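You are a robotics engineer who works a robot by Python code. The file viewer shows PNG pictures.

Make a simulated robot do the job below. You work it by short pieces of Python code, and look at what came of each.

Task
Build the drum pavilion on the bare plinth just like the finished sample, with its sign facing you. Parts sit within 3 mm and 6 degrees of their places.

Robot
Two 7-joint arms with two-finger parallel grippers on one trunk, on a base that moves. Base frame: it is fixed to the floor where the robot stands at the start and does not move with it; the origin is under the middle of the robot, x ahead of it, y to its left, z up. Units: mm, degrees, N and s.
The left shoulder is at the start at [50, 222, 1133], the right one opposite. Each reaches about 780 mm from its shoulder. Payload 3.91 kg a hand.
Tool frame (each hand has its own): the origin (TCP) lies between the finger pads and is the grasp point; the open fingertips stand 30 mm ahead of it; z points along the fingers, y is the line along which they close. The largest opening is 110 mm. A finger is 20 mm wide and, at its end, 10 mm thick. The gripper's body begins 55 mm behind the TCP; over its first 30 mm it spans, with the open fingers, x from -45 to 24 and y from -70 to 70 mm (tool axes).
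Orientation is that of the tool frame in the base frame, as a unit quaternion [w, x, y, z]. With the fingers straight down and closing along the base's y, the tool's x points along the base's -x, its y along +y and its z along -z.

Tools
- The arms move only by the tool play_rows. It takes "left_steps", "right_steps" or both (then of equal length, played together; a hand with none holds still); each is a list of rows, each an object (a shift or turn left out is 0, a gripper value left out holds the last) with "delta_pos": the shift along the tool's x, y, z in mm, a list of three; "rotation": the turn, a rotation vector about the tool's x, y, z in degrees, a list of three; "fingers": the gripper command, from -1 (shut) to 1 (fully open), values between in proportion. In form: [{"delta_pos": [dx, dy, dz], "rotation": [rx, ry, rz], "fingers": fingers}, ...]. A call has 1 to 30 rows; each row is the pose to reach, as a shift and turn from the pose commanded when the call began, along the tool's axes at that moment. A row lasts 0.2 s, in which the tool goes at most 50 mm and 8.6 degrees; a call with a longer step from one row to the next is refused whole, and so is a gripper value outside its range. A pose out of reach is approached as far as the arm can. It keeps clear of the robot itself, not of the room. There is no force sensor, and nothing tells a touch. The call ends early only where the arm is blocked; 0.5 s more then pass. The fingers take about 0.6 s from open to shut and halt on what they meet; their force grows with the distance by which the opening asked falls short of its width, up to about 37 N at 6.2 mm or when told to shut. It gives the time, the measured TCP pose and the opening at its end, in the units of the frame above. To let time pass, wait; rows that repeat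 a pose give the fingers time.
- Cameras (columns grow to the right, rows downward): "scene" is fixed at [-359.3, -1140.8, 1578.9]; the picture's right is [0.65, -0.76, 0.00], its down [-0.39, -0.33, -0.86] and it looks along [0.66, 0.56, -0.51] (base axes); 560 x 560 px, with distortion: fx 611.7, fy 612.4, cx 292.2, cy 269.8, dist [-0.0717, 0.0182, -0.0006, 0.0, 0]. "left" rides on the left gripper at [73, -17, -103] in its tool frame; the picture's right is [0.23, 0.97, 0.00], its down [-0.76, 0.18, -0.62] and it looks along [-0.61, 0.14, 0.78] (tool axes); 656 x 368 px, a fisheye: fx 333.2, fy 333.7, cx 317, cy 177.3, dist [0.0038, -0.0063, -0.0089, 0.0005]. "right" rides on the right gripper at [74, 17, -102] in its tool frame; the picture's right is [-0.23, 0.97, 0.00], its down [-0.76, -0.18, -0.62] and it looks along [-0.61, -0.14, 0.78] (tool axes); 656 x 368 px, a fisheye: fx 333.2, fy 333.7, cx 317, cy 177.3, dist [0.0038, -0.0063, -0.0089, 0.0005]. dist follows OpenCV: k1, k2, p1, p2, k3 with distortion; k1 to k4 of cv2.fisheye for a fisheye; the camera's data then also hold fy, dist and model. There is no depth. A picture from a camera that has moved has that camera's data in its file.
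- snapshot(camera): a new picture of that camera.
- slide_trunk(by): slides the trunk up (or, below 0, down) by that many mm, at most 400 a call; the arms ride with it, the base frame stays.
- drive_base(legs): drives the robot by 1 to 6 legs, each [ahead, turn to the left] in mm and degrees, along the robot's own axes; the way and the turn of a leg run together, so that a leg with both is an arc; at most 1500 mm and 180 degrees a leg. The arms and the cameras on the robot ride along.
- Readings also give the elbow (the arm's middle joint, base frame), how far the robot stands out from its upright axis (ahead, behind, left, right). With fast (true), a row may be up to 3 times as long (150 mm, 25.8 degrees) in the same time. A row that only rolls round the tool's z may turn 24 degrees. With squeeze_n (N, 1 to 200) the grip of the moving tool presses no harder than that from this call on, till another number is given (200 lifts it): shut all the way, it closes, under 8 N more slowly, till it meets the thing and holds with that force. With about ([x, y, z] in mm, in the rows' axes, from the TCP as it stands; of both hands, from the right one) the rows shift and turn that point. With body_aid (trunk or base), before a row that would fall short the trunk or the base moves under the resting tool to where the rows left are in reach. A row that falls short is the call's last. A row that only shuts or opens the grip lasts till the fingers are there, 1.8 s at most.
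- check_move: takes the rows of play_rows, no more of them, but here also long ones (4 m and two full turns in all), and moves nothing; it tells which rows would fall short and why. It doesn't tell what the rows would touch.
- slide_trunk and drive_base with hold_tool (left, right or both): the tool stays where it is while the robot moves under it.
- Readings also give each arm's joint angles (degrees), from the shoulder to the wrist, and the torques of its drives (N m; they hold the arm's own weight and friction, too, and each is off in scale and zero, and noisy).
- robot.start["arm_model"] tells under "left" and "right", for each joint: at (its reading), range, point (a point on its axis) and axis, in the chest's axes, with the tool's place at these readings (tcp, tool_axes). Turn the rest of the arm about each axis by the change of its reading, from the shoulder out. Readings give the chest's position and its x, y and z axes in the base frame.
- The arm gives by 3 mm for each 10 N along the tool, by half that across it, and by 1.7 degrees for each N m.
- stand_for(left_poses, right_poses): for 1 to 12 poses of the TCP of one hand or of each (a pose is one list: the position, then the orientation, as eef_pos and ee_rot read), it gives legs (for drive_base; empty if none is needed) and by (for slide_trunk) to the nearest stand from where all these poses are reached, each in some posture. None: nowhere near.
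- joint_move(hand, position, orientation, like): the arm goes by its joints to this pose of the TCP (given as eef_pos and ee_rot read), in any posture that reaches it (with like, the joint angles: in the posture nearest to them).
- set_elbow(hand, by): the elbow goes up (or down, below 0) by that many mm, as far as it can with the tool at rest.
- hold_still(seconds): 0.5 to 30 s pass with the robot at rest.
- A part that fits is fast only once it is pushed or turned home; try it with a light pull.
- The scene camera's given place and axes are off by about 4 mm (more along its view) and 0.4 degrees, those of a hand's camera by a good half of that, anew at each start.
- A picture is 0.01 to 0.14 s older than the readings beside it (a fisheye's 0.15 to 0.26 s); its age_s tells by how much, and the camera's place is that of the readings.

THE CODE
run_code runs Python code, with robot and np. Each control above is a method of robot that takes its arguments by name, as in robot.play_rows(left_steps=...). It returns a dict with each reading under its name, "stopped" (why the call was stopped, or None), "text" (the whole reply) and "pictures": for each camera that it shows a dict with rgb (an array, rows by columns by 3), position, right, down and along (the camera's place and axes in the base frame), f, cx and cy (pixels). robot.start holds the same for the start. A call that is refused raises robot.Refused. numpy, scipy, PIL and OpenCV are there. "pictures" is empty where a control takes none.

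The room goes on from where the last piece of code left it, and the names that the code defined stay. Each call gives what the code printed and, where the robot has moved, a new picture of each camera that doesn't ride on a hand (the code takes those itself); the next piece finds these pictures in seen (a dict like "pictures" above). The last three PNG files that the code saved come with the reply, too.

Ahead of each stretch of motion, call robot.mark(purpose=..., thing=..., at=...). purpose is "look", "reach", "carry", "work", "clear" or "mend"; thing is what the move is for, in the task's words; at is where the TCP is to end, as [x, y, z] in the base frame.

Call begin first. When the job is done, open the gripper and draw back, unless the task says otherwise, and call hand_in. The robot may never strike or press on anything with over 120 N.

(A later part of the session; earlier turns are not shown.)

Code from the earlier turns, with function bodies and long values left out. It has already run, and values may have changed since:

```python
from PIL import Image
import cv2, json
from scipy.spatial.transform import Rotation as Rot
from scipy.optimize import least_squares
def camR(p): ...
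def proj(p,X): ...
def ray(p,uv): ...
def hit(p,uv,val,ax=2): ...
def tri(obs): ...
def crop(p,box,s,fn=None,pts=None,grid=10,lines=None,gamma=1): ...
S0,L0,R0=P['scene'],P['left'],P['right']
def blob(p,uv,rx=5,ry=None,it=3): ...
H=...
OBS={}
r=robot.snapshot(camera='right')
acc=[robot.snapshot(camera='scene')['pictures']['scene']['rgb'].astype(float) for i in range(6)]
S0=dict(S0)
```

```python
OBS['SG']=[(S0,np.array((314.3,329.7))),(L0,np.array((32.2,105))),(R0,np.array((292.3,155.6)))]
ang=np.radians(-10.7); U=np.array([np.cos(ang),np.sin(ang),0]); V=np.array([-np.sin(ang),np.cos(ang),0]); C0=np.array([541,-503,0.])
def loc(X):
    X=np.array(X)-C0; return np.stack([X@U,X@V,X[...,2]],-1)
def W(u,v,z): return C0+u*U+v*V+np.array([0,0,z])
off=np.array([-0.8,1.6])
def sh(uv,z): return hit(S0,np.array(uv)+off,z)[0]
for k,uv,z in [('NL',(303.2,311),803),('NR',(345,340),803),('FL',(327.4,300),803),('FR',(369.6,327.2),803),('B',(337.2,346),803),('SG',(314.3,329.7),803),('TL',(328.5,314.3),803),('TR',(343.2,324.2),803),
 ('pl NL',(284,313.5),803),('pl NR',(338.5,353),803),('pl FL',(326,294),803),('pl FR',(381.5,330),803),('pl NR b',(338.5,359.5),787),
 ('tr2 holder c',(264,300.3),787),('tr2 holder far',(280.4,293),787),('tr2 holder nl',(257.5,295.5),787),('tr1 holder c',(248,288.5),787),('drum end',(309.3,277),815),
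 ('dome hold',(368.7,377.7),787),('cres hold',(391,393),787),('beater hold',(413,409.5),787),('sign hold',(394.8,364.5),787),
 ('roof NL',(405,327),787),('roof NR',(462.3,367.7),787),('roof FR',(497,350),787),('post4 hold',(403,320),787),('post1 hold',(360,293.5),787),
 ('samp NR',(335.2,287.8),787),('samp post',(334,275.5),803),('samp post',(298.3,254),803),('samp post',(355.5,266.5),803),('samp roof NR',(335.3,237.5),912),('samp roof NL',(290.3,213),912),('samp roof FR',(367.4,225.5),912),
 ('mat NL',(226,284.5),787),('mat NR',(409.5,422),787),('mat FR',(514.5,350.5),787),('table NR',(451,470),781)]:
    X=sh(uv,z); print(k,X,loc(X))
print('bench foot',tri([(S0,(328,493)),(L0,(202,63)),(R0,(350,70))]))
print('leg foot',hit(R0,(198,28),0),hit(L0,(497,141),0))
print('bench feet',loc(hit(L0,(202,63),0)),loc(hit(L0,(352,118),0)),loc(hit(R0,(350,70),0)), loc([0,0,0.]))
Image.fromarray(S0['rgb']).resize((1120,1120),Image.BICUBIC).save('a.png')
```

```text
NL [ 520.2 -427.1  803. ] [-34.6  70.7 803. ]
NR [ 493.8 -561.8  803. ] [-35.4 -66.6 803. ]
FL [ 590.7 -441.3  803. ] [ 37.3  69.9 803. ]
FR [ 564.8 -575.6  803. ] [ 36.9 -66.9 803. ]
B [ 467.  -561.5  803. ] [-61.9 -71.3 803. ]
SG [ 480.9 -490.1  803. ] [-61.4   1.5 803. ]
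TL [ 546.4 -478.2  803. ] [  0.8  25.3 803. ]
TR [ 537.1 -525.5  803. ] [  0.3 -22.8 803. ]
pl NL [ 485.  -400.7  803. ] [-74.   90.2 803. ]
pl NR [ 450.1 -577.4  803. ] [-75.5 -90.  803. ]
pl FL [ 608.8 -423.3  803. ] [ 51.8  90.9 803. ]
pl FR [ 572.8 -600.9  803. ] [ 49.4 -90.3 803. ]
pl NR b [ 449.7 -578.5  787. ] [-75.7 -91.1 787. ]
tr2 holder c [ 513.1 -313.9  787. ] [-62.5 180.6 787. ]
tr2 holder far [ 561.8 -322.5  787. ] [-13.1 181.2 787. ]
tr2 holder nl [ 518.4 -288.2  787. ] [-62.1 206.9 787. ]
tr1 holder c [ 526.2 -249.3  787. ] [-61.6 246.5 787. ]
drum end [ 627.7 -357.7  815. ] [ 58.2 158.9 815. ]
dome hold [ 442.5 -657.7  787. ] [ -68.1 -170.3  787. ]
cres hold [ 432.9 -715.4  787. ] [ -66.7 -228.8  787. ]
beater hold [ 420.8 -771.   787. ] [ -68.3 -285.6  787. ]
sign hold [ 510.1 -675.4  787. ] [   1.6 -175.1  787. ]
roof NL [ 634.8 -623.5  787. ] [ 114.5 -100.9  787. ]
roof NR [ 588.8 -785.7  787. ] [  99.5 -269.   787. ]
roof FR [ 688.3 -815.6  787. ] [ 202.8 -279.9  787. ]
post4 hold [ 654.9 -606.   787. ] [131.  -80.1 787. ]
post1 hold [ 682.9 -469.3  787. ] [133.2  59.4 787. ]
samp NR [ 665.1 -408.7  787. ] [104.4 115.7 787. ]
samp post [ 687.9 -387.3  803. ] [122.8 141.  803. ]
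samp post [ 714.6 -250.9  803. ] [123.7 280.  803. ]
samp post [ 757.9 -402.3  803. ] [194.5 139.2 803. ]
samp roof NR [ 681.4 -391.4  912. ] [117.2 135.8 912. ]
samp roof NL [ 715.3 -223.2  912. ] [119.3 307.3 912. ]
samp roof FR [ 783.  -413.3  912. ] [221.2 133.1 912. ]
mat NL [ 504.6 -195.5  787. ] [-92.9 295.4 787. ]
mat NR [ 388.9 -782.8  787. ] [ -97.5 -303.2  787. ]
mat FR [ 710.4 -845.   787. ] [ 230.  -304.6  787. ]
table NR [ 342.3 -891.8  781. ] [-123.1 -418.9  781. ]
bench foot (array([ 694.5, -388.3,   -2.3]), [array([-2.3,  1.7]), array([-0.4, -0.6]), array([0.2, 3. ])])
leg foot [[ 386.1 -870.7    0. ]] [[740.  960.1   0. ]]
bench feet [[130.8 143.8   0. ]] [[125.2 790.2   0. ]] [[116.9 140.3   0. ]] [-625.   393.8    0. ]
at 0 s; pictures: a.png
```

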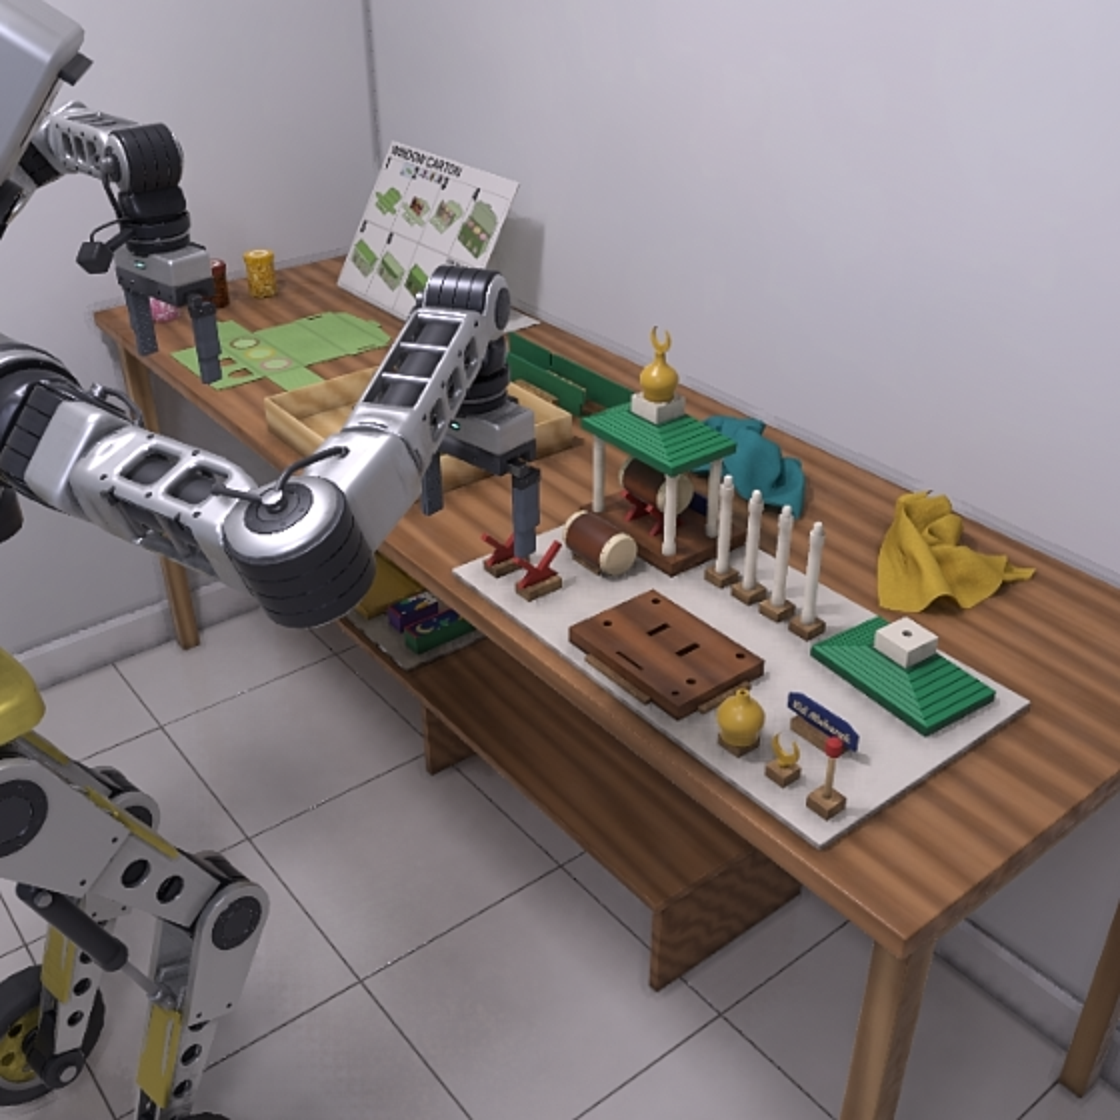

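```python
def Rtool(yaw,tilt=0):
    # yaw (deg, world) of the down-pointing tool; tilt>0 leans the fingers forward
    return Rot.from_euler('z',yaw,degrees=True)*Rot.from_euler('y',180-tilt,degrees=True)
def quat(R): q=R.as_quat(); return [q[3],q[0],q[1],q[2]]
def pose(X,yaw,tilt=0): return [float(x) for x in list(X)+quat(Rtool(yaw,tilt))]
A=-10.7
Lp=[pose(W(-38,194,845),A),pose(W(-38,260,845),A),pose(W(0,-24,845),A),pose(W(58,200,835),A)]
Rp=[pose(W(159,-190,865),A-5),pose(W(159,-190,1000),A-5),pose(W(148,72,915),A),pose(W(148,72,1000),A),pose(W(-54,-272,875),A),pose(W(-62,0,845),A-90),pose(W(0,0,1080),A-90),pose(W(15,-215,845),A-90)]
r=robot.stand_for(left_poses=Lp,right_poses=Rp); print(r['text'])
print(proj(S0,[W(221,282,803),W(221,282,868)])-off)
print('knee',hit(S0,(133,452),-200,1),hit(S0,(133,452),-130,1), 'hip',hit(S0,(22,350),-100,1))
print(W(-390,110,0))
```

```text
legs: [[0.0, -59.0], [437.3, 0.0], [0.0, 59.0]]
by: 0.0
[[325.6 242.7]
 [326.3 220.9]]
knee [[ 171.6 -200.   486.1]] [[ 211.1 -130.   404.8]] hip [[  26.9 -100.   823.5]]
[ 178.2 -322.5    0. ]
at 0 s; pictures: scene
```

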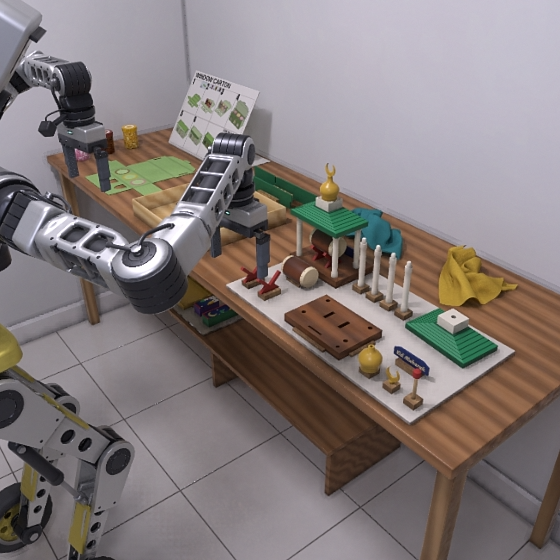

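```python
def cam_at(p0,pos,R): 
    p=dict(p0); p['position']=np.array(pos); M=R; p['right'],p['down'],p['along']=M[0],M[1],M[2]; return p
def moved(p,x,y,h):
    Rz=Rot.from_euler('z',h,degrees=True).as_matrix()
    return cam_at(p,Rz@p['position']+[x,y,0],camR(p)@Rz.T)
tg=W(221,282,860)
for x,y,h in [(0,0,0),(0,0,-20),(0,0,-40),(0,0,-58.7),(50,-82,-58.7),(99,-163,-58.7),(198,-326,-58.7),(198,-326,-10.7)]:
    for p in (L0,R0):
        q=moved(p,x,y,h); c=loc(q['position']); t=(c[2]-915)/(c[2]-860); 
        print((x,y,h),proj(q,tg)[0]*2,c+(loc(tg)-c)*t)
```

```text
(0, 0, 0) [288.9 546.4] [121.8 299.3 915. ]
(0, 0, 0) [922.4 602.5] [118.9 235.  915. ]
(0, 0, -20) [556.7 618.3] [119.8 288.1 915. ]
(0, 0, -20) [1161.4  550.2] [ 91.7 218.  915. ]
(0, 0, -40) [825.4 615.5] [114.1 278.3 915. ]
(0, 0, -40) [1333.5  447.5] [ 60.3 211.3 915. ]
(0, 0, -58.7) [1054.1  551.6] [106.  271.4 915. ]
(0, 0, -58.7) [1438.   322.2] [ 30.5 215.1 915. ]
(50, -82, -58.7) [1105.2  496.6] [116.1 260.3 915. ]
(50, -82, -58.7) [1455.4  260.9] [ 42.9 201.2 915. ]
(99, -163, -58.7) [1158.4  433.4] [125.9 249.3 915. ]
(99, -163, -58.7) [1467.   196.4] [ 55.2 187.6 915. ]
(198, -326, -58.7) [1263.8  279.6] [145.8 227.2 915. ]
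(198, -326, -58.7) [1466.1   60.6] [ 79.9 160.1 915. ]
(198, -326, -10.7) [775.6 487.5] [161.  249.1 915. ]
(198, -326, -10.7) [1337.7  334.7] [154.6 169.7 915. ]
at 0 s; pictures: none, as the robot has not moved
```

```python
robot.mark(purpose='reach',thing='trestle (stand at the bare plinth)',at=[467,-397,1111])
r=robot.drive_base(legs=[[0,-58.7],[381,0],[0,48]])
print(r['text'])
LAST=r
def snap(c): return robot.snapshot(camera=c)['pictures'][c]
L1=snap('left'); R1=snap('right'); S1=snap('scene')
def show(p,fn,s=2): Image.fromarray(p['rgb']).resize((int(p['rgb'].shape[1]*s),int(p['rgb'].shape[0]*s)),Image.BICUBIC).save(fn)
show(L1,'l.png'); show(R1,'r.png')
np.set_printoptions(precision=2)
print(L1['position'],R1['position'])
```

```text
time_s: 7.3
left_eef_pos: [458.2, -403.6, 1109.4]
left_ee_rot: [-0.001, 0.1, 0.995, 0.0]
left_opening: 110.2
left_joint angles: [118.0, 11.9, -82.4, 108.7, -59.7, 93.1, -80.4]
left_joint torques: [14.44, 1.62, 4.39, -2.41, -0.04, 0.02, -0.13]
left_elbow: [543.4, -129.3, 1272.4]
right_eef_pos: [420.2, -807.7, 1041.0]
right_ee_rot: [0.0, 0.101, 0.995, 0.0]
right_opening: 110.1
right_joint angles: [48.0, 91.8, -29.3, 114.1, -81.0, 106.5, -155.7]
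right_joint torques: [5.77, 8.19, 6.46, -0.57, 0.17, -0.05, 0.0]
right_elbow: [147.5, -849.1, 1147.3]
trunk travel left (down, up): [-375.0, 107.0]
robot x, y, heading: [188.7, -327.7, -11.4]
stands out: [375.0, 293.0, 318.0, 579.0]
chest position: [188.4, -326.6, 1133.1]
chest axes: [[0.9801, -0.1983, 0.0001], [0.1983, 0.9801, 0.0001], [-0.0001, -0.0001, 1.0]]
[ 383.6 -407.3 1212.8] [ 351.  -776.7 1144. ]
at 7 s; pictures: scene, l.png, r.png
```

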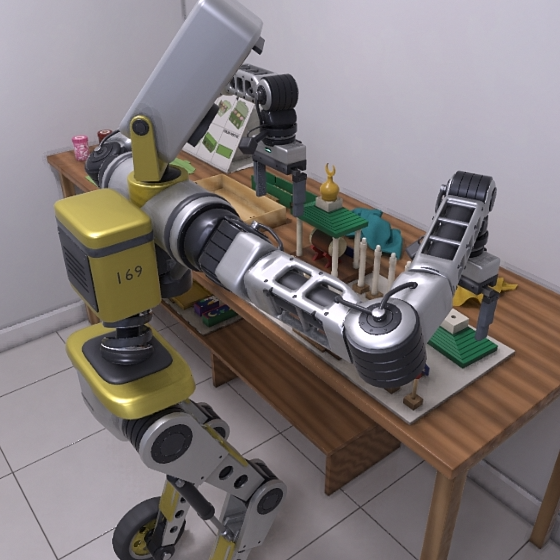

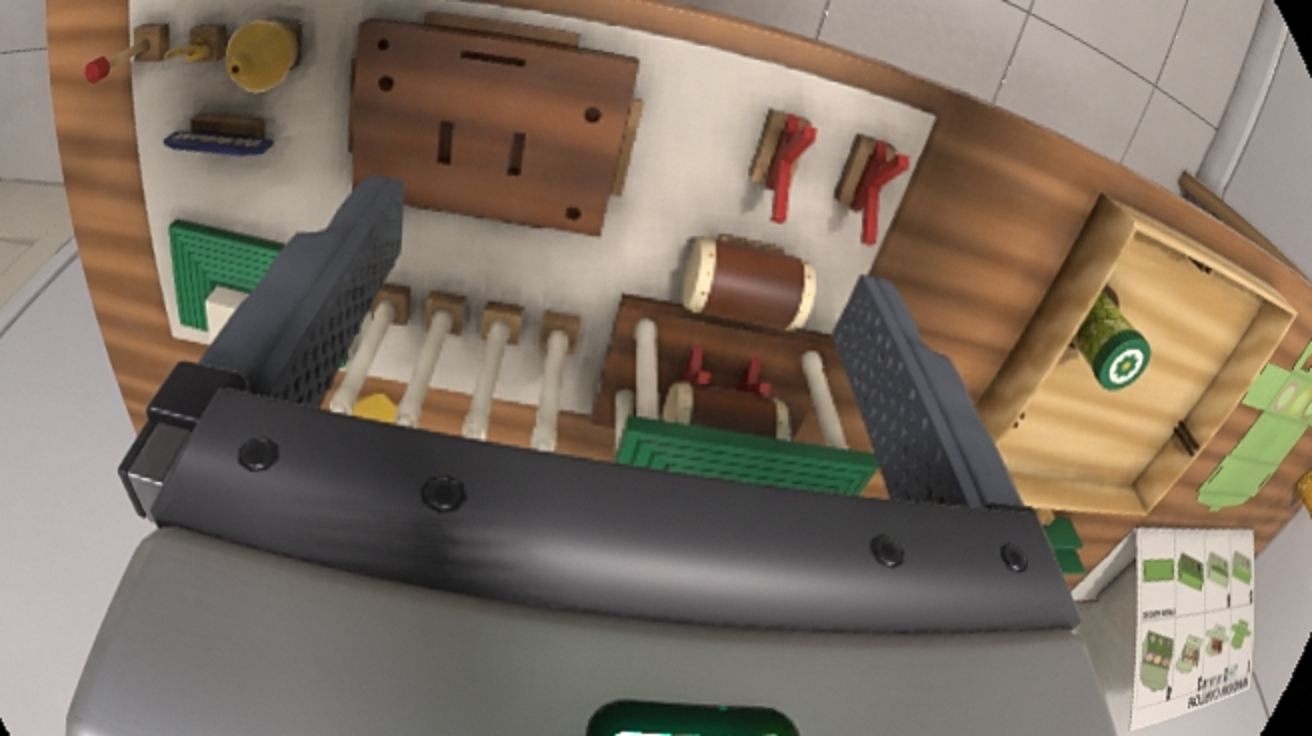

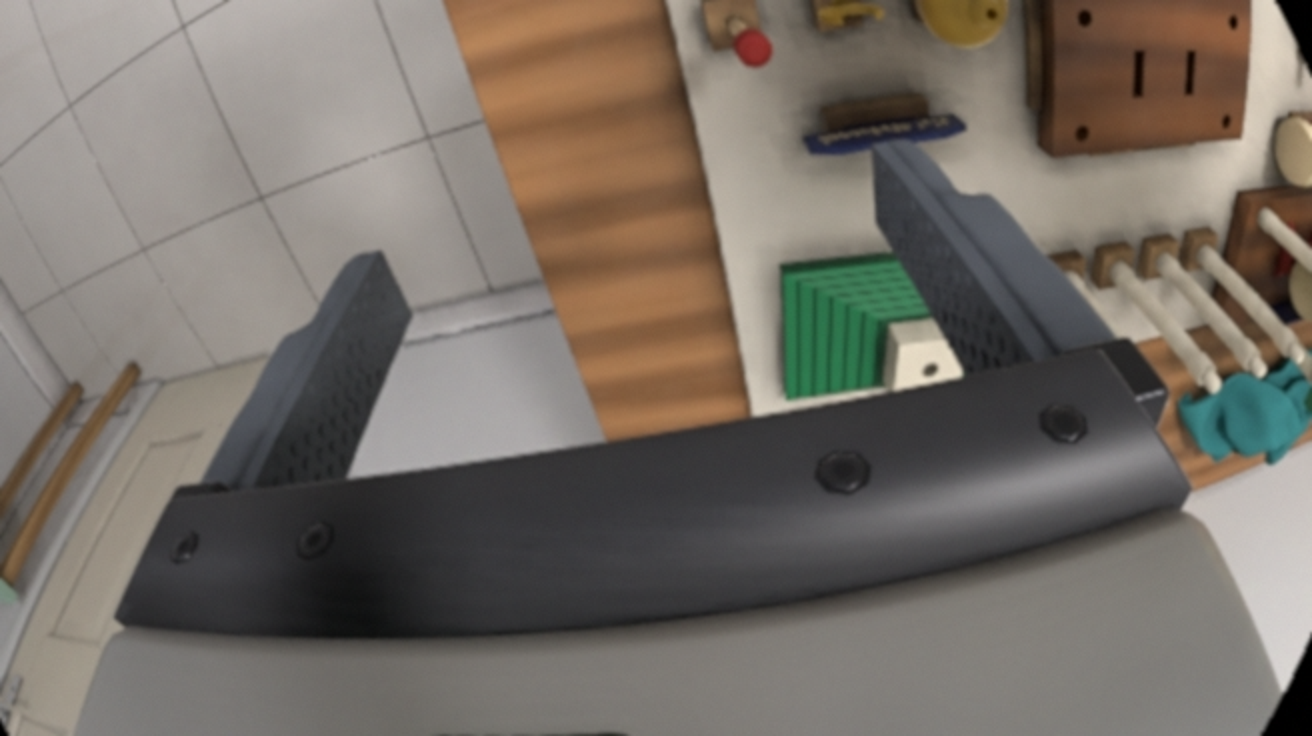

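```python
crop(L1,(165,0,335,125),7.5,'a.png')
crop(L1,(330,45,480,175),8,'b.png')
crop(L1,(30,0,160,175),7,'c.png')
```

```text
at 7 s; pictures: a.png, b.png, c.png
```

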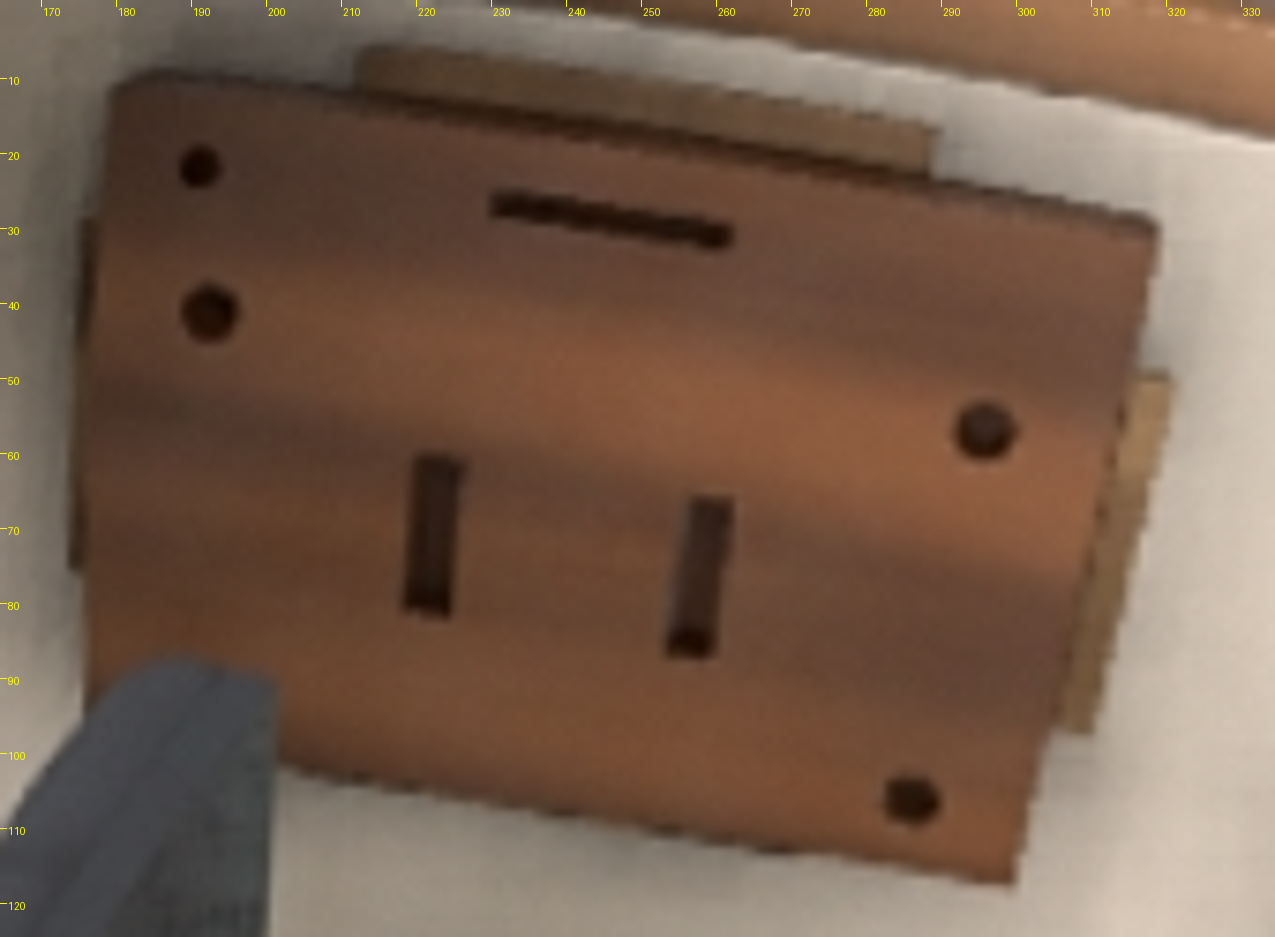

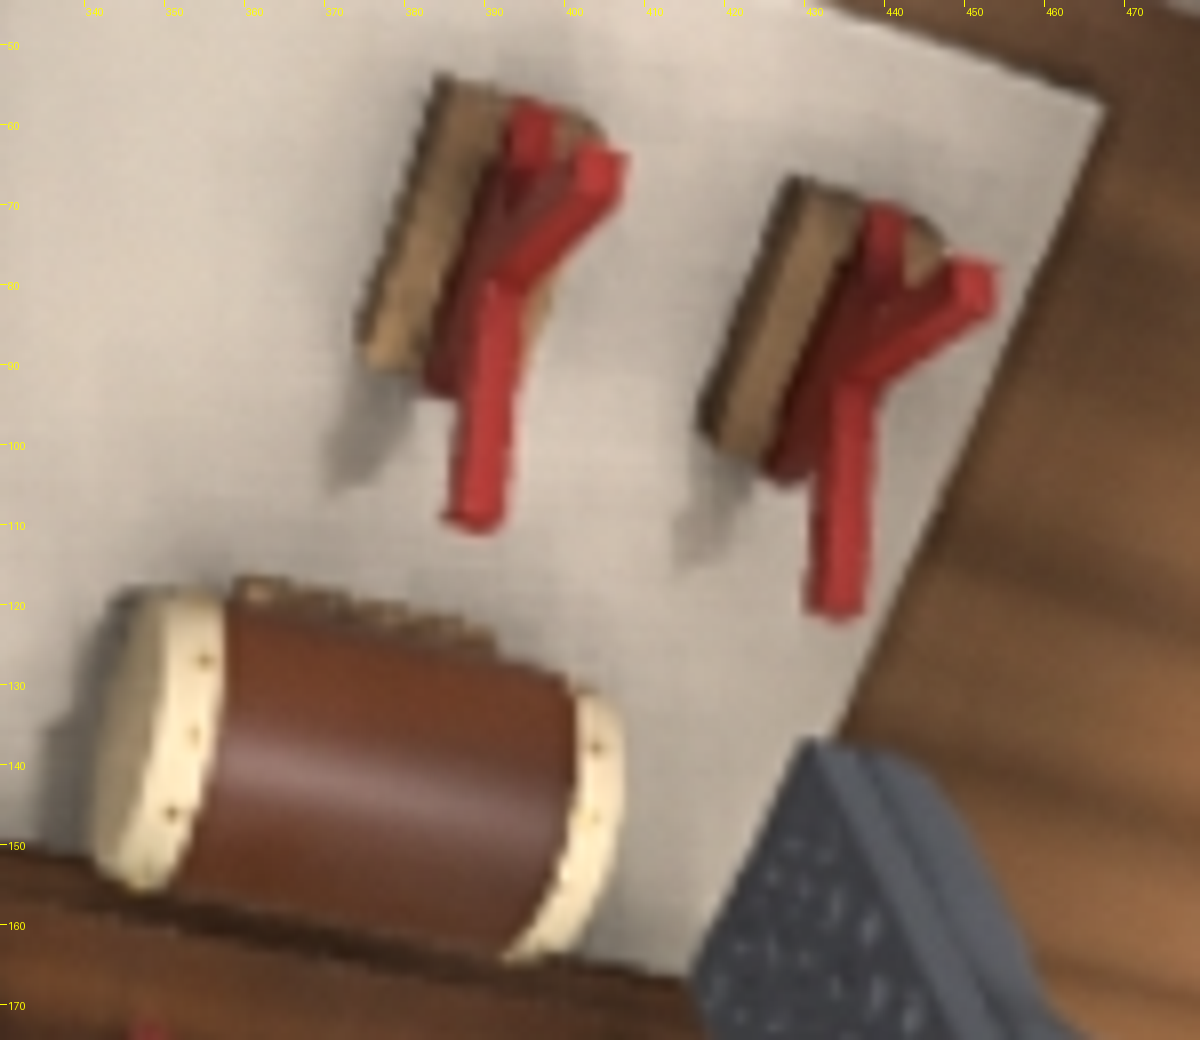

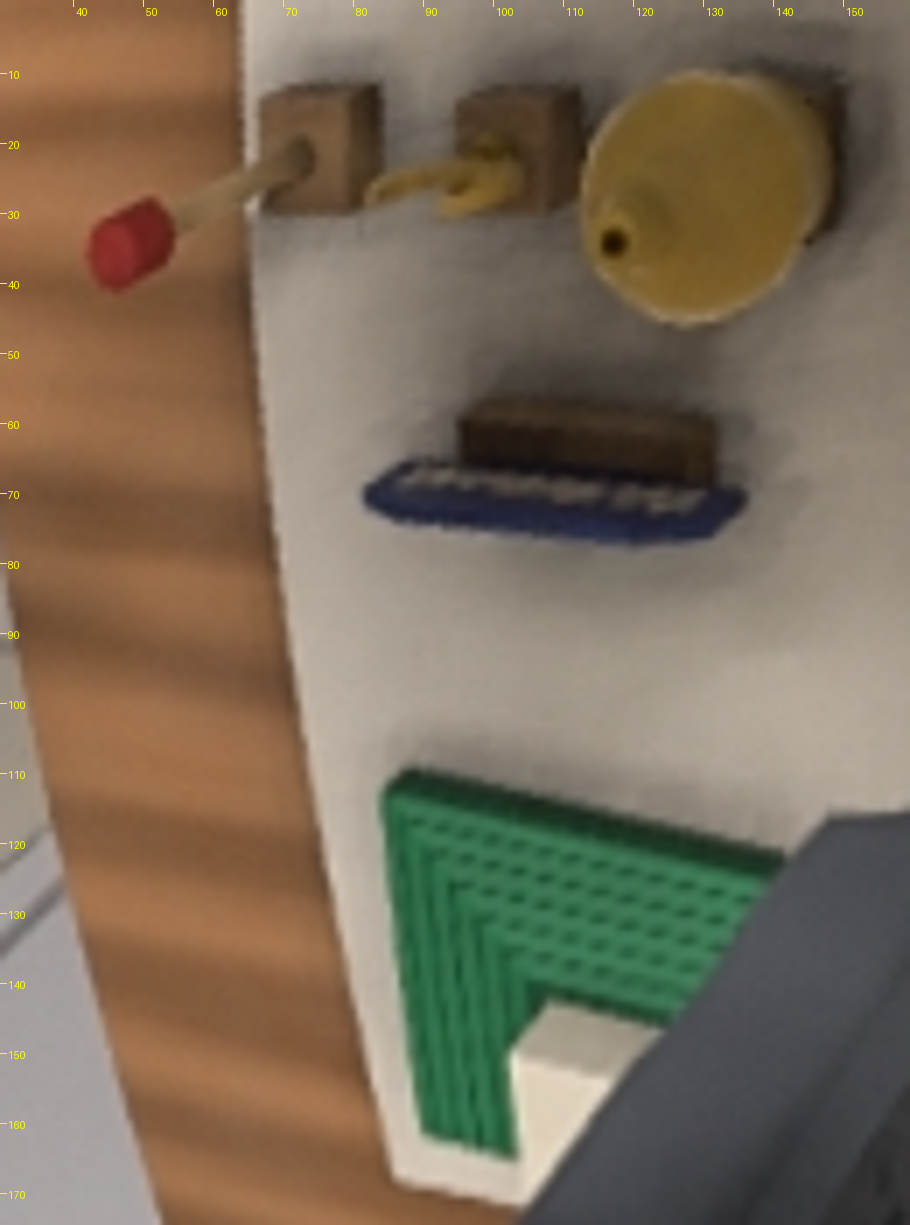

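```python
crop(L1,(155,135,335,235),7,'a.png')
crop(R1,(340,0,520,90),7,'b.png')
crop(R1,(500,0,656,205),6,'c.png')
```

```text
at 7 s; pictures: a.png, b.png, c.png
```

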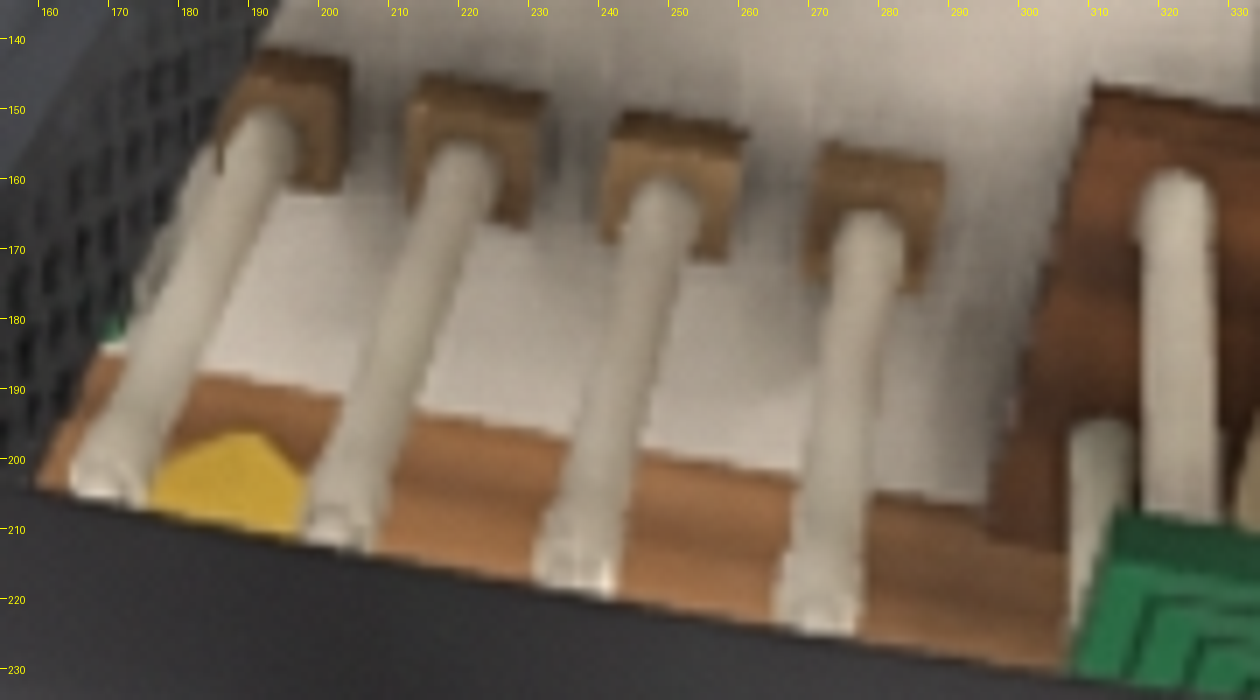

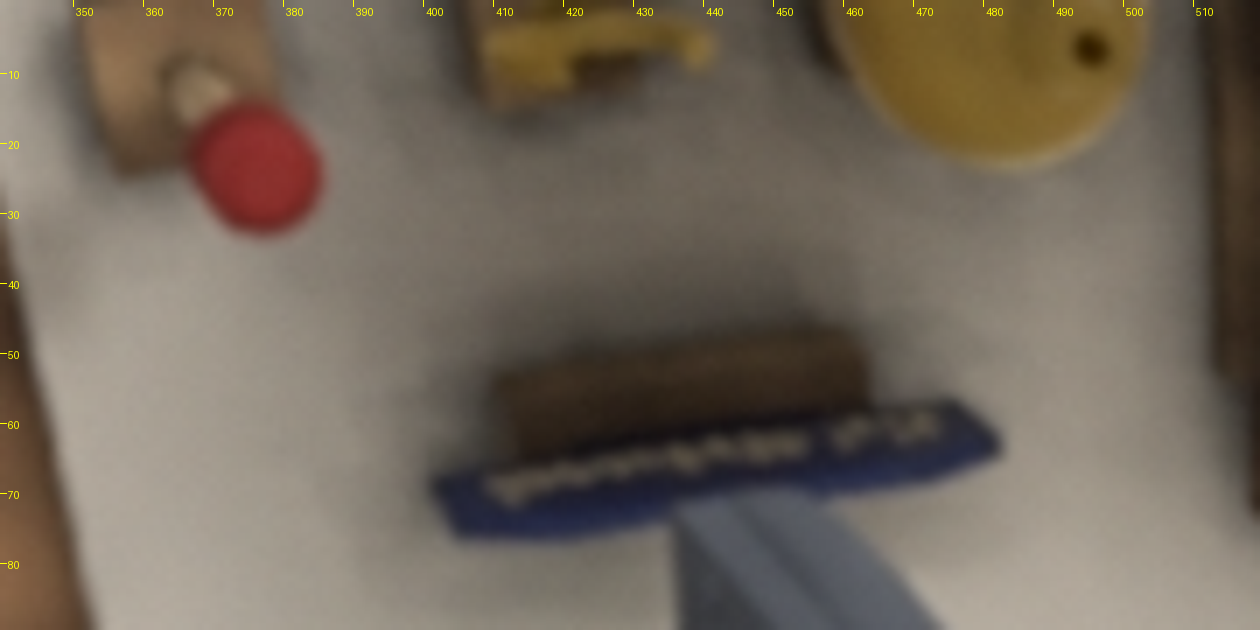

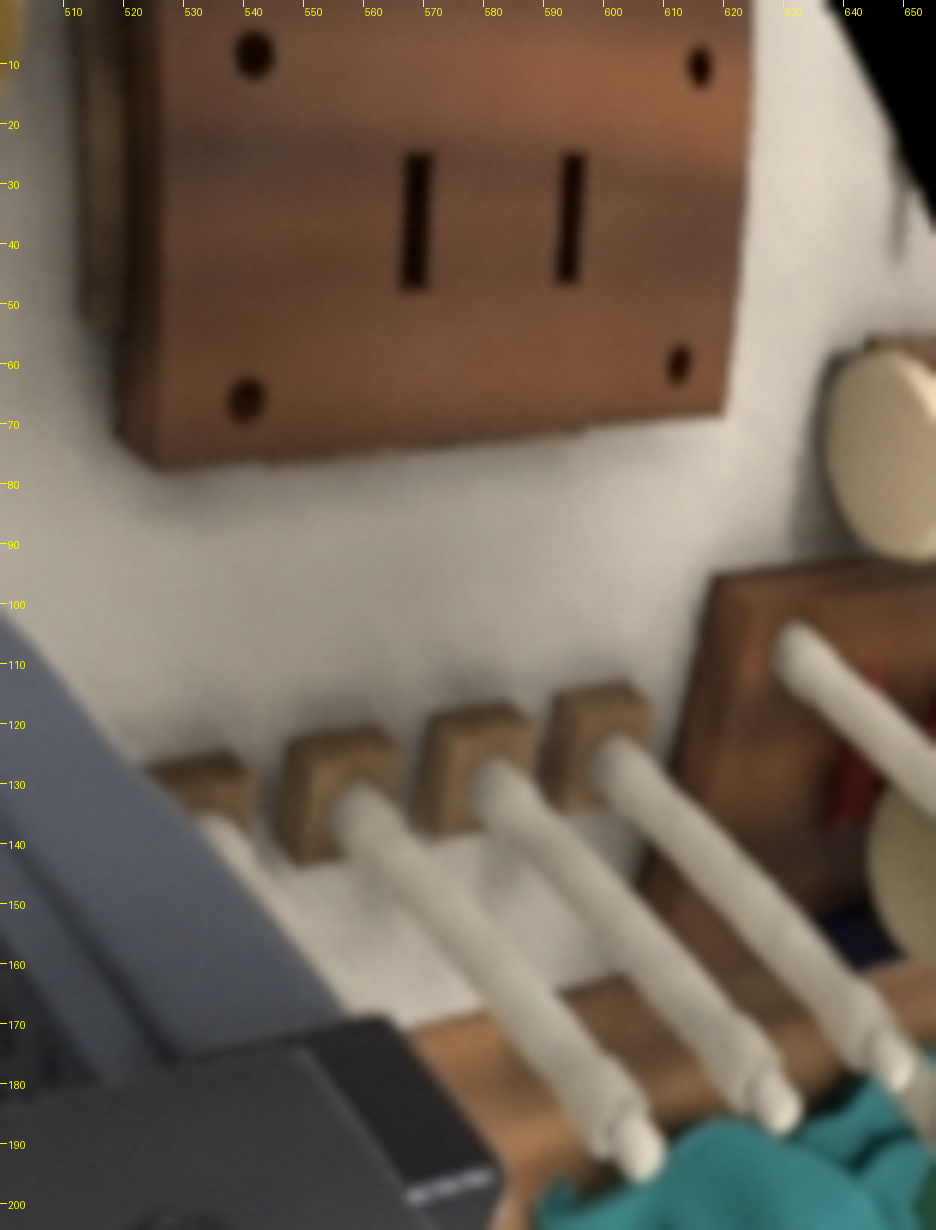

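```python
from scipy import ndimage as ndi
def plane_img(p,O,e1,e2,w,h,res=0.25,ch=None):
    a=np.arange(-w/2,w/2+1e-6,res); b=np.arange(-h/2,h/2+1e-6,res)
    Aa,Bb=np.meshgrid(a,b); X=np.array(O)+Aa[...,None]*e1+Bb[...,None]*e2
    uv=proj(p,X.reshape(-1,3)).reshape(len(b),len(a),2).astype(np.float32)
    im=cv2.remap(p['rgb'],uv[...,0],uv[...,1],cv2.INTER_CUBIC)
    return im,X
def darkspot(p,X0,w,h,thr=0.68,ret=False):
    im,X=plane_img(p,X0,-V,-U,w,h,0.2)
    g=im[...,0].astype(float)
    bg=np.median(np.concatenate([g[:,:8],g[:,-8:]],1),1)[:,None]; bg=ndi.gaussian_filter(bg,4)
    m=g/bg<thr; lab,n=ndi.label(m)
    if n==0: return None
    sz=ndi.sum(m,lab,range(1,n+1)); k=np.argmax(sz)+1; m=ndi.binary_fill_holes(lab==k)
    c=X[m].mean(0); l=loc(X[m]); ext=(np.ptp(l[:,0]),np.ptp(l[:,1]))
    return proj(p,c)[0],ext
PICS={'S0':('scene',S0),'L0':('left',L0),'R0':('right',R0),'L1':('left',L1),'R1':('right',R1)}
M={}  # M[name][pic]=(uv,sigma)
def add(name,pic,uv,s=0.4): M.setdefault(name,{})[pic]=(np.array(uv,float),s)
init={'S0':{k:v[0] for k,v in H.items()},'L0':{k:v[1] for k,v in H.items()},'R0':{k:v[2] for k,v in H.items() if v[2]},
'L1':{'B':(191.1,21.8),'NR':(192.5,41.4),'NL':(295.8,56.8),'FL':(286.1,106.3),'SG':(246,28.8),'TR':(222.4,70.8),'TL':(257.9,76.4)},
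'R1':{'NR':(541.8,8.6),'NL':(616.2,10.5),'FR':(540.6,66),'FL':(612.6,60.2),'TR':(568.8,36.5),'TL':(594.5,35.7)}}
SZ={'TL':(24,42),'TR':(24,42),'SG':(56,16),'B':(17,15)}
for pic,d in init.items():
    p=PICS[pic][1]
    for k,uv in d.items():
        b,ext=darkspot(p,hit(p,uv,803)[0],*SZ.get(k,(20,18)))
        print(pic,k,b,b-uv,np.round(ext,1)); add(k,pic,b,0.25)
```

```text
S0 NL [303.24 311.26] [0.04 0.26] [10.6 10.4]
S0 NR [345.02 340.36] [0.02 0.36] [10.2 10.2]
S0 FL [327.44 300.14] [0.04 0.14] [10.2 10.4]
S0 FR [369.65 327.52] [0.05 0.32] [10.6 10.6]
S0 B [337.14 346.12] [-0.06  0.12] [7.8 6.8]
S0 TL [328.64 314.36] [0.14 0.06] [30.8  9.4]
S0 TR [343.34 324.38] [0.14 0.18] [31.4 10.2]
S0 SG [314.25 329.7 ] [-0.05  0.  ] [ 5.  40.8]
L0 NL [ 59.43 127.42] [0.13 0.42] [10.4 10. ]
L0 NR [ 10.25 107.89] [0.25 0.39] [10.2 10.6]
L0 FL [ 61.69 158.38] [0.29 0.38] [9.8 9.4]
L0 FR [ 14.21 138.02] [0.51 0.02] [10.   9.8]
L0 B [ 8.04 95.78] [0.04 0.28] [6.2 9. ]
L0 TL [ 43.45 136.59] [0.25 0.29] [30.   9.4]
L0 TR [ 26.43 129.49] [0.23 0.19] [30.6  9.4]
L0 SG [ 32.12 105.11] [-0.08  0.11] [ 5.  40.8]
R0 NL [348.08 170.63] [0.08 0.13] [9.2 9.8]
R0 NR [241.6  174.31] [0.1  0.01] [10.   9.8]
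R0 FR [251.03 214.2 ] [0.03 0.2 ] [9.2 9.4]
R0 B [234.76 158.22] [0.06 0.22] [6.8 6.6]
R0 TL [314.58 193.46] [0.08 0.46] [30.6  8.2]
R0 TR [278.5  194.74] [0.1  0.74] [30.2  8.6]
R0 SG [291.88 155.72] [-0.42  0.12] [ 4.8 40.4]
L1 B [191.08  21.89] [-0.02  0.09] [7.2 7.2]
L1 NR [192.49  41.25] [-0.01 -0.15] [10.4 10.6]
L1 NL [295.81  57.19] [0.01 0.39] [10.2 10.2]
L1 FL [286.04 106.33] [-0.06  0.03] [ 9.4 10.2]
L1 SG [245.52  28.76] [-0.48 -0.04] [ 5.2 41.2]
L1 TR [222.12  71.28] [-0.28  0.48] [30.8  9.2]
L1 TL [257.8   77.15] [-0.1   0.75] [31.   8.8]
R1 NR [541.85   8.65] [0.05 0.05] [10.2 10.4]
R1 NL [616.21  10.69] [0.01 0.19] [ 9.8 10. ]
R1 FR [540.57  66.2 ] [-0.03  0.2 ] [ 9.8 10.2]
R1 FL [612.71  60.28] [0.11 0.08] [9.4 9.4]
R1 TR [568.87  36.58] [0.07 0.08] [31.  9.]
R1 TL [594.63  35.98] [0.13 0.28] [30.8  9. ]
at 7 s; pictures: none, as the robot has not moved
```

```python
for nm,d in {'dometop':{'S0':(370.8,345.8),'L1':(117.1,34.1),'R1':(495.4,6.5)},
 'roofhole':{'S0':(453,316.2),'R1':(464.7,184.3)},
 'matNL':{'S0':(226,284.5),'L1':(467.5,57.6)},'matNR':{'S0':(409.5,422),'R0':(91.3,141.3)},
 'p1top':{'S0':(363.6,238),'L0':(42.7,242),'R1':(649.3,178.3)},'p2top':{'S0':(378,245.5),'L0':(25.7,233),'R1':(629.6,185.4)},'p3top':{'S0':(393.2,253.2),'L0':(9.7,224.7),'R1':(606.7,193)},
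 'beatop':{'S0':(416.7,370.3),'R0':(91.7,198),'L1':(45.7,36.5),'R1':(377,24.5)}}.items():
    for pic,uv in d.items(): add(nm,pic,uv,0.6)
PL=['NL','NR','FL','FR','B','SG','TL','TR']
def plinth_pts(q):
    x,y,z,a,hu,hv,tv,su,bu,bv=q
    a=np.radians(a); u=np.array([np.cos(a),np.sin(a),0]); v=np.array([-np.sin(a),np.cos(a),0]); c=np.array([x,y,z])
    return {k:c+u*i+v*j for k,(i,j) in dict(NL=(-hu,hv),NR=(-hu,-hv),FL=(hu,hv),FR=(hu,-hv),TL=(0,tv),TR=(0,-tv),SG=(su,0),B=(bu,bv)).items()}
def corr(p,m,n=None):
    R=camR(p).T # cam->world
    pos=p['position']+R@m[:3]; R=R@Rot.from_rotvec(np.radians(m[3:6])).as_matrix()
    if n is not None:
        pos=pos+n[:3]; R=Rot.from_rotvec(np.radians(n[3:6])).as_matrix()@R
    q=cam_at(p,pos,R.T)
    if len(m)>6: q['f']=p['f']*(1+m[6]/100); q['fy']=p['fy']*(1+m[6]/100)
    return q
BA={'q':np.array([541,-503,803,-10.7,36.5,68.5,24,-62,-62,-72.]),'m':{c:np.zeros(7) for c in('scene','left','right')},'n':{},'X':{}}
PSIG={}
def bundle(verbose=True):
    cams=['scene','left','right']; pics=[k for k in PICS if PICS[k][0]!='scene']; pts=[k for k in M if k not in PL and len(M[k])>1]
    for k in pts:
        if k not in BA['X']: BA['X'][k]=tri([(PICS[p][1],M[k][p][0]) for p in M[k]])[0]
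    x0=np.concatenate([BA['q']]+[BA['m'][c] for c in cams]+[BA['n'].get(k,np.zeros(6)) for k in pics]+[BA['X'][k] for k in pts])
    def unpack(x):
        q=x[:10]; m={c:x[10+7*i:17+7*i] for i,c in enumerate(cams)}; o=31
        n={k:x[o+6*i:o+6*i+6] for i,k in enumerate(pics)}; o+=6*len(pics)
        X={k:x[o+3*i:o+3*i+3] for i,k in enumerate(pts)}
        return q,m,n,X
    byp={pic:[k for k in PL+pts if pic in M.get(k,{})] for pic in PICS}
    def res(x,det=False):
        q,m,n,X=unpack(x); X=dict(X); X.update(plinth_pts(q)); out=[]; D={}
        for pic,(c,p) in PICS.items():
            ks=byp[pic]
            if not ks: continue
            e=proj(corr(p,m[c],n.get(pic)),[X[k] for k in ks])-np.array([M[k][pic][0] for k in ks])
            D[pic]=dict(zip(ks,e)); out.append((e/np.array([M[k][pic][1] for k in ks])[:,None]).ravel())
        out.append(m['scene']/[3,3,5,.3,.3,.3,.1])
        for c in('left','right'): out.append(m[c]/[1.7,1.7,2.5,.2,.2,.2,.1])
        for k in pics: out.append(n[k]/PSIG.get(k,np.array([.9,.9,.9,.08,.08,.08])))
        return D if det else np.concatenate(out)
    s=least_squares(res,x0,loss='soft_l1',f_scale=2.5)
    q,m,n,X=unpack(s.x); BA.update(q=q,m=m,n=n); BA['X'].update(X); BA['X'].update(plinth_pts(q))
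    sd=np.sqrt(np.diag(np.linalg.inv(s.jac.T@s.jac)))
    if verbose:
        print('cost',s.cost,len(s.fun)-len(x0)); print('q',q,'sd',sd[:4])
        for i,c in enumerate(cams): print(c,m[c],'sd',sd[10+7*i:16+7*i])
        D=res(s.x,True)
        for k in PICS:
            if k in D: print(k,n.get(k,''),'worst',max((round(float(np.abs(e).max()),2),j) for j,e in D[k].items()))
def CP(k): c,p=PICS[k]; return corr(p,BA['m'][c],BA['n'].get(k))
bundle()
for k in BA['X']: print(k,BA['X'][k],loc(BA['X'][k]))
```

```text
cost 16.30368364902418 82
q [ 532.62 -503.41  808.46  -10.84   35.98   68.13   24.14  -61.95  -61.98  -72.07] sd [2.47 1.54 2.75 0.13]
scene [-0.72  0.3  -0.4  -0.14 -0.23 -0.02 -0.  ] sd [2.56 2.54 3.4  0.12 0.13 0.16]
left [ 1.03 -1.61 -5.79  0.07 -0.16  0.18 -0.05] sd [1.47 1.56 2.74 0.16 0.14 0.12]
right [ 0.26  1.74  5.84 -0.14 -0.14  0.13  0.02] sd [1.37 1.52 2.73 0.15 0.12 0.12]
S0  worst (0.35, 'matNL')
L0 [-0.34 -0.06  0.32 -0.   -0.01 -0.04] worst (0.42, 'p2top')
R0 [ 0.02 -0.36 -0.19 -0.    0.01 -0.06] worst (0.26, 'SG')
L1 [-0.35  0.25 -0.15  0.    0.02  0.  ] worst (0.39, 'TL')
R1 [ 0.76  0.13  0.04 -0.01 -0.03  0.03] worst (0.46, 'beatop')
dometop [ 452.35 -645.81  854.24] [ -60.6  -156.78  854.24]
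roofhole [ 655.43 -716.54  846.85] [ 152.09 -188.58  846.85]
matNL [ 499.21 -193.01  788.61] [-98.62 296.84 788.61]
matNR [ 385.63 -780.51  787.9 ] [-101.15 -301.53  787.9 ]
p1top [ 692.71 -457.38  928.05] [140.6   72.99 928.05]
p2top [ 684.33 -502.79  927.63] [140.8   26.82 927.63]
p3top [ 675.49 -548.33  927.87] [140.57 -19.57 927.87]
beatop [ 430.84 -758.75  866.91] [ -60.76 -271.75  866.91]
NL [ 510.09 -429.73  808.46] [-43.97  66.26 808.46]
NR [ 484.48 -563.57  808.46] [-44.3  -70.01 808.46]
FL [ 580.77 -443.26  808.46] [ 27.99  66.09 808.46]
FR [ 555.15 -577.1   808.46] [ 27.67 -70.18 808.46]
TL [ 537.16 -479.7   808.46] [ -8.1   22.18 808.46]
TR [ 528.09 -527.12  808.46] [ -8.21 -26.1  808.46]
SG [ 471.78 -491.76  808.46] [-70.1   -1.81 808.46]
B [ 458.21 -562.54  808.46] [-70.3  -73.88 808.46]
at 7 s; pictures: none, as the robot has not moved
```

```python
def Rq(q): return Rot.from_quat([q[1],q[2],q[3],q[0]])
# nominal camera-in-tool from the readings
def cam_in_tool(p,pos,q):
    R=Rq(q).as_matrix(); return R.T@(p['position']-np.array(pos)), camR(p)@R
for h,ps in (('left',(L0,L1)),('right',(R0,R1))):
    for p,rd in zip(ps,(robot.start,LAST)):
        a,b=cam_in_tool(p,rd[h+'_eef_pos'],rd[h+'_ee_rot']); print(h,a,np.round(b,4).tolist())
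def nomR(s):
    r=np.array([0.2275*s,0.9738,0]); al=np.array([-0.607,0.1418*s,0.782]); al/=np.linalg.norm(al); r-=al*(r@al); r/=np.linalg.norm(r); return np.array([r,np.cross(al,r),al])
TC={'left':cam_at(L1,[73,-17,-103.],nomR(1)),'right':cam_at(R1,[74,17,-102.],nomR(-1))}
def finger_lines(op):
    Ls=[]
    for s in(1,-1):
        y=s*op/2
        Ls.append([(10,y,-20),(10,y,30),(-10,y,30),(-10,y,-20)]); Ls.append([(10,y,30),(10,y+s*10,30),(10,y+s*10,0)])
    return Ls
def dense(L,n=8): L=np.array(L,float); return np.concatenate([np.linspace(a,b,n) for a,b in zip(L[:-1],L[1:])])
ims=[]
for h,boxes in (('left',[(140,75,220,155),(405,125,485,205)]),('right',[(145,115,225,195),(420,60,500,140)])):
    for b in boxes: ims.append(crop(TC[h],b,8,lines=[proj(TC[h],dense(L)) for L in finger_lines(110)],gamma=0.7))
def tile(ims,nc,fn):
    w=max(i.size[0] for i in ims); h=max(i.size[1] for i in ims); nr=(len(ims)+nc-1)//nc
    o=Image.new('RGB',(w*nc,h*nr))
    for k,i in enumerate(ims): o.paste(i,((k%nc)*w,(k//nc)*h))
    o.save(fn)
tile(ims,2,'a.png')
```

```text
left [  71.76  -19.44 -102.  ] [[0.2302, 0.9731, 0.0003], [-0.7606, 0.1801, -0.6236], [-0.607, 0.1433, 0.7817]]
left [  72.58  -18.49 -103.25] [[0.2285, 0.9735, 0.0009], [-0.7599, 0.1789, -0.6251], [-0.6087, 0.1422, 0.7806]]
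right [  71.1    17.8  -102.04] [[-0.2268, 0.9739, -0.0013], [-0.7619, -0.1781, -0.6227], [-0.6068, -0.1401, 0.7825]]
right [  74.02   16.46 -103.  ] [[-0.2245, 0.9745, 0.0007], [-0.7628, -0.1753, -0.6224], [-0.6064, -0.1402, 0.7826]]
at 7 s; pictures: a.png
```

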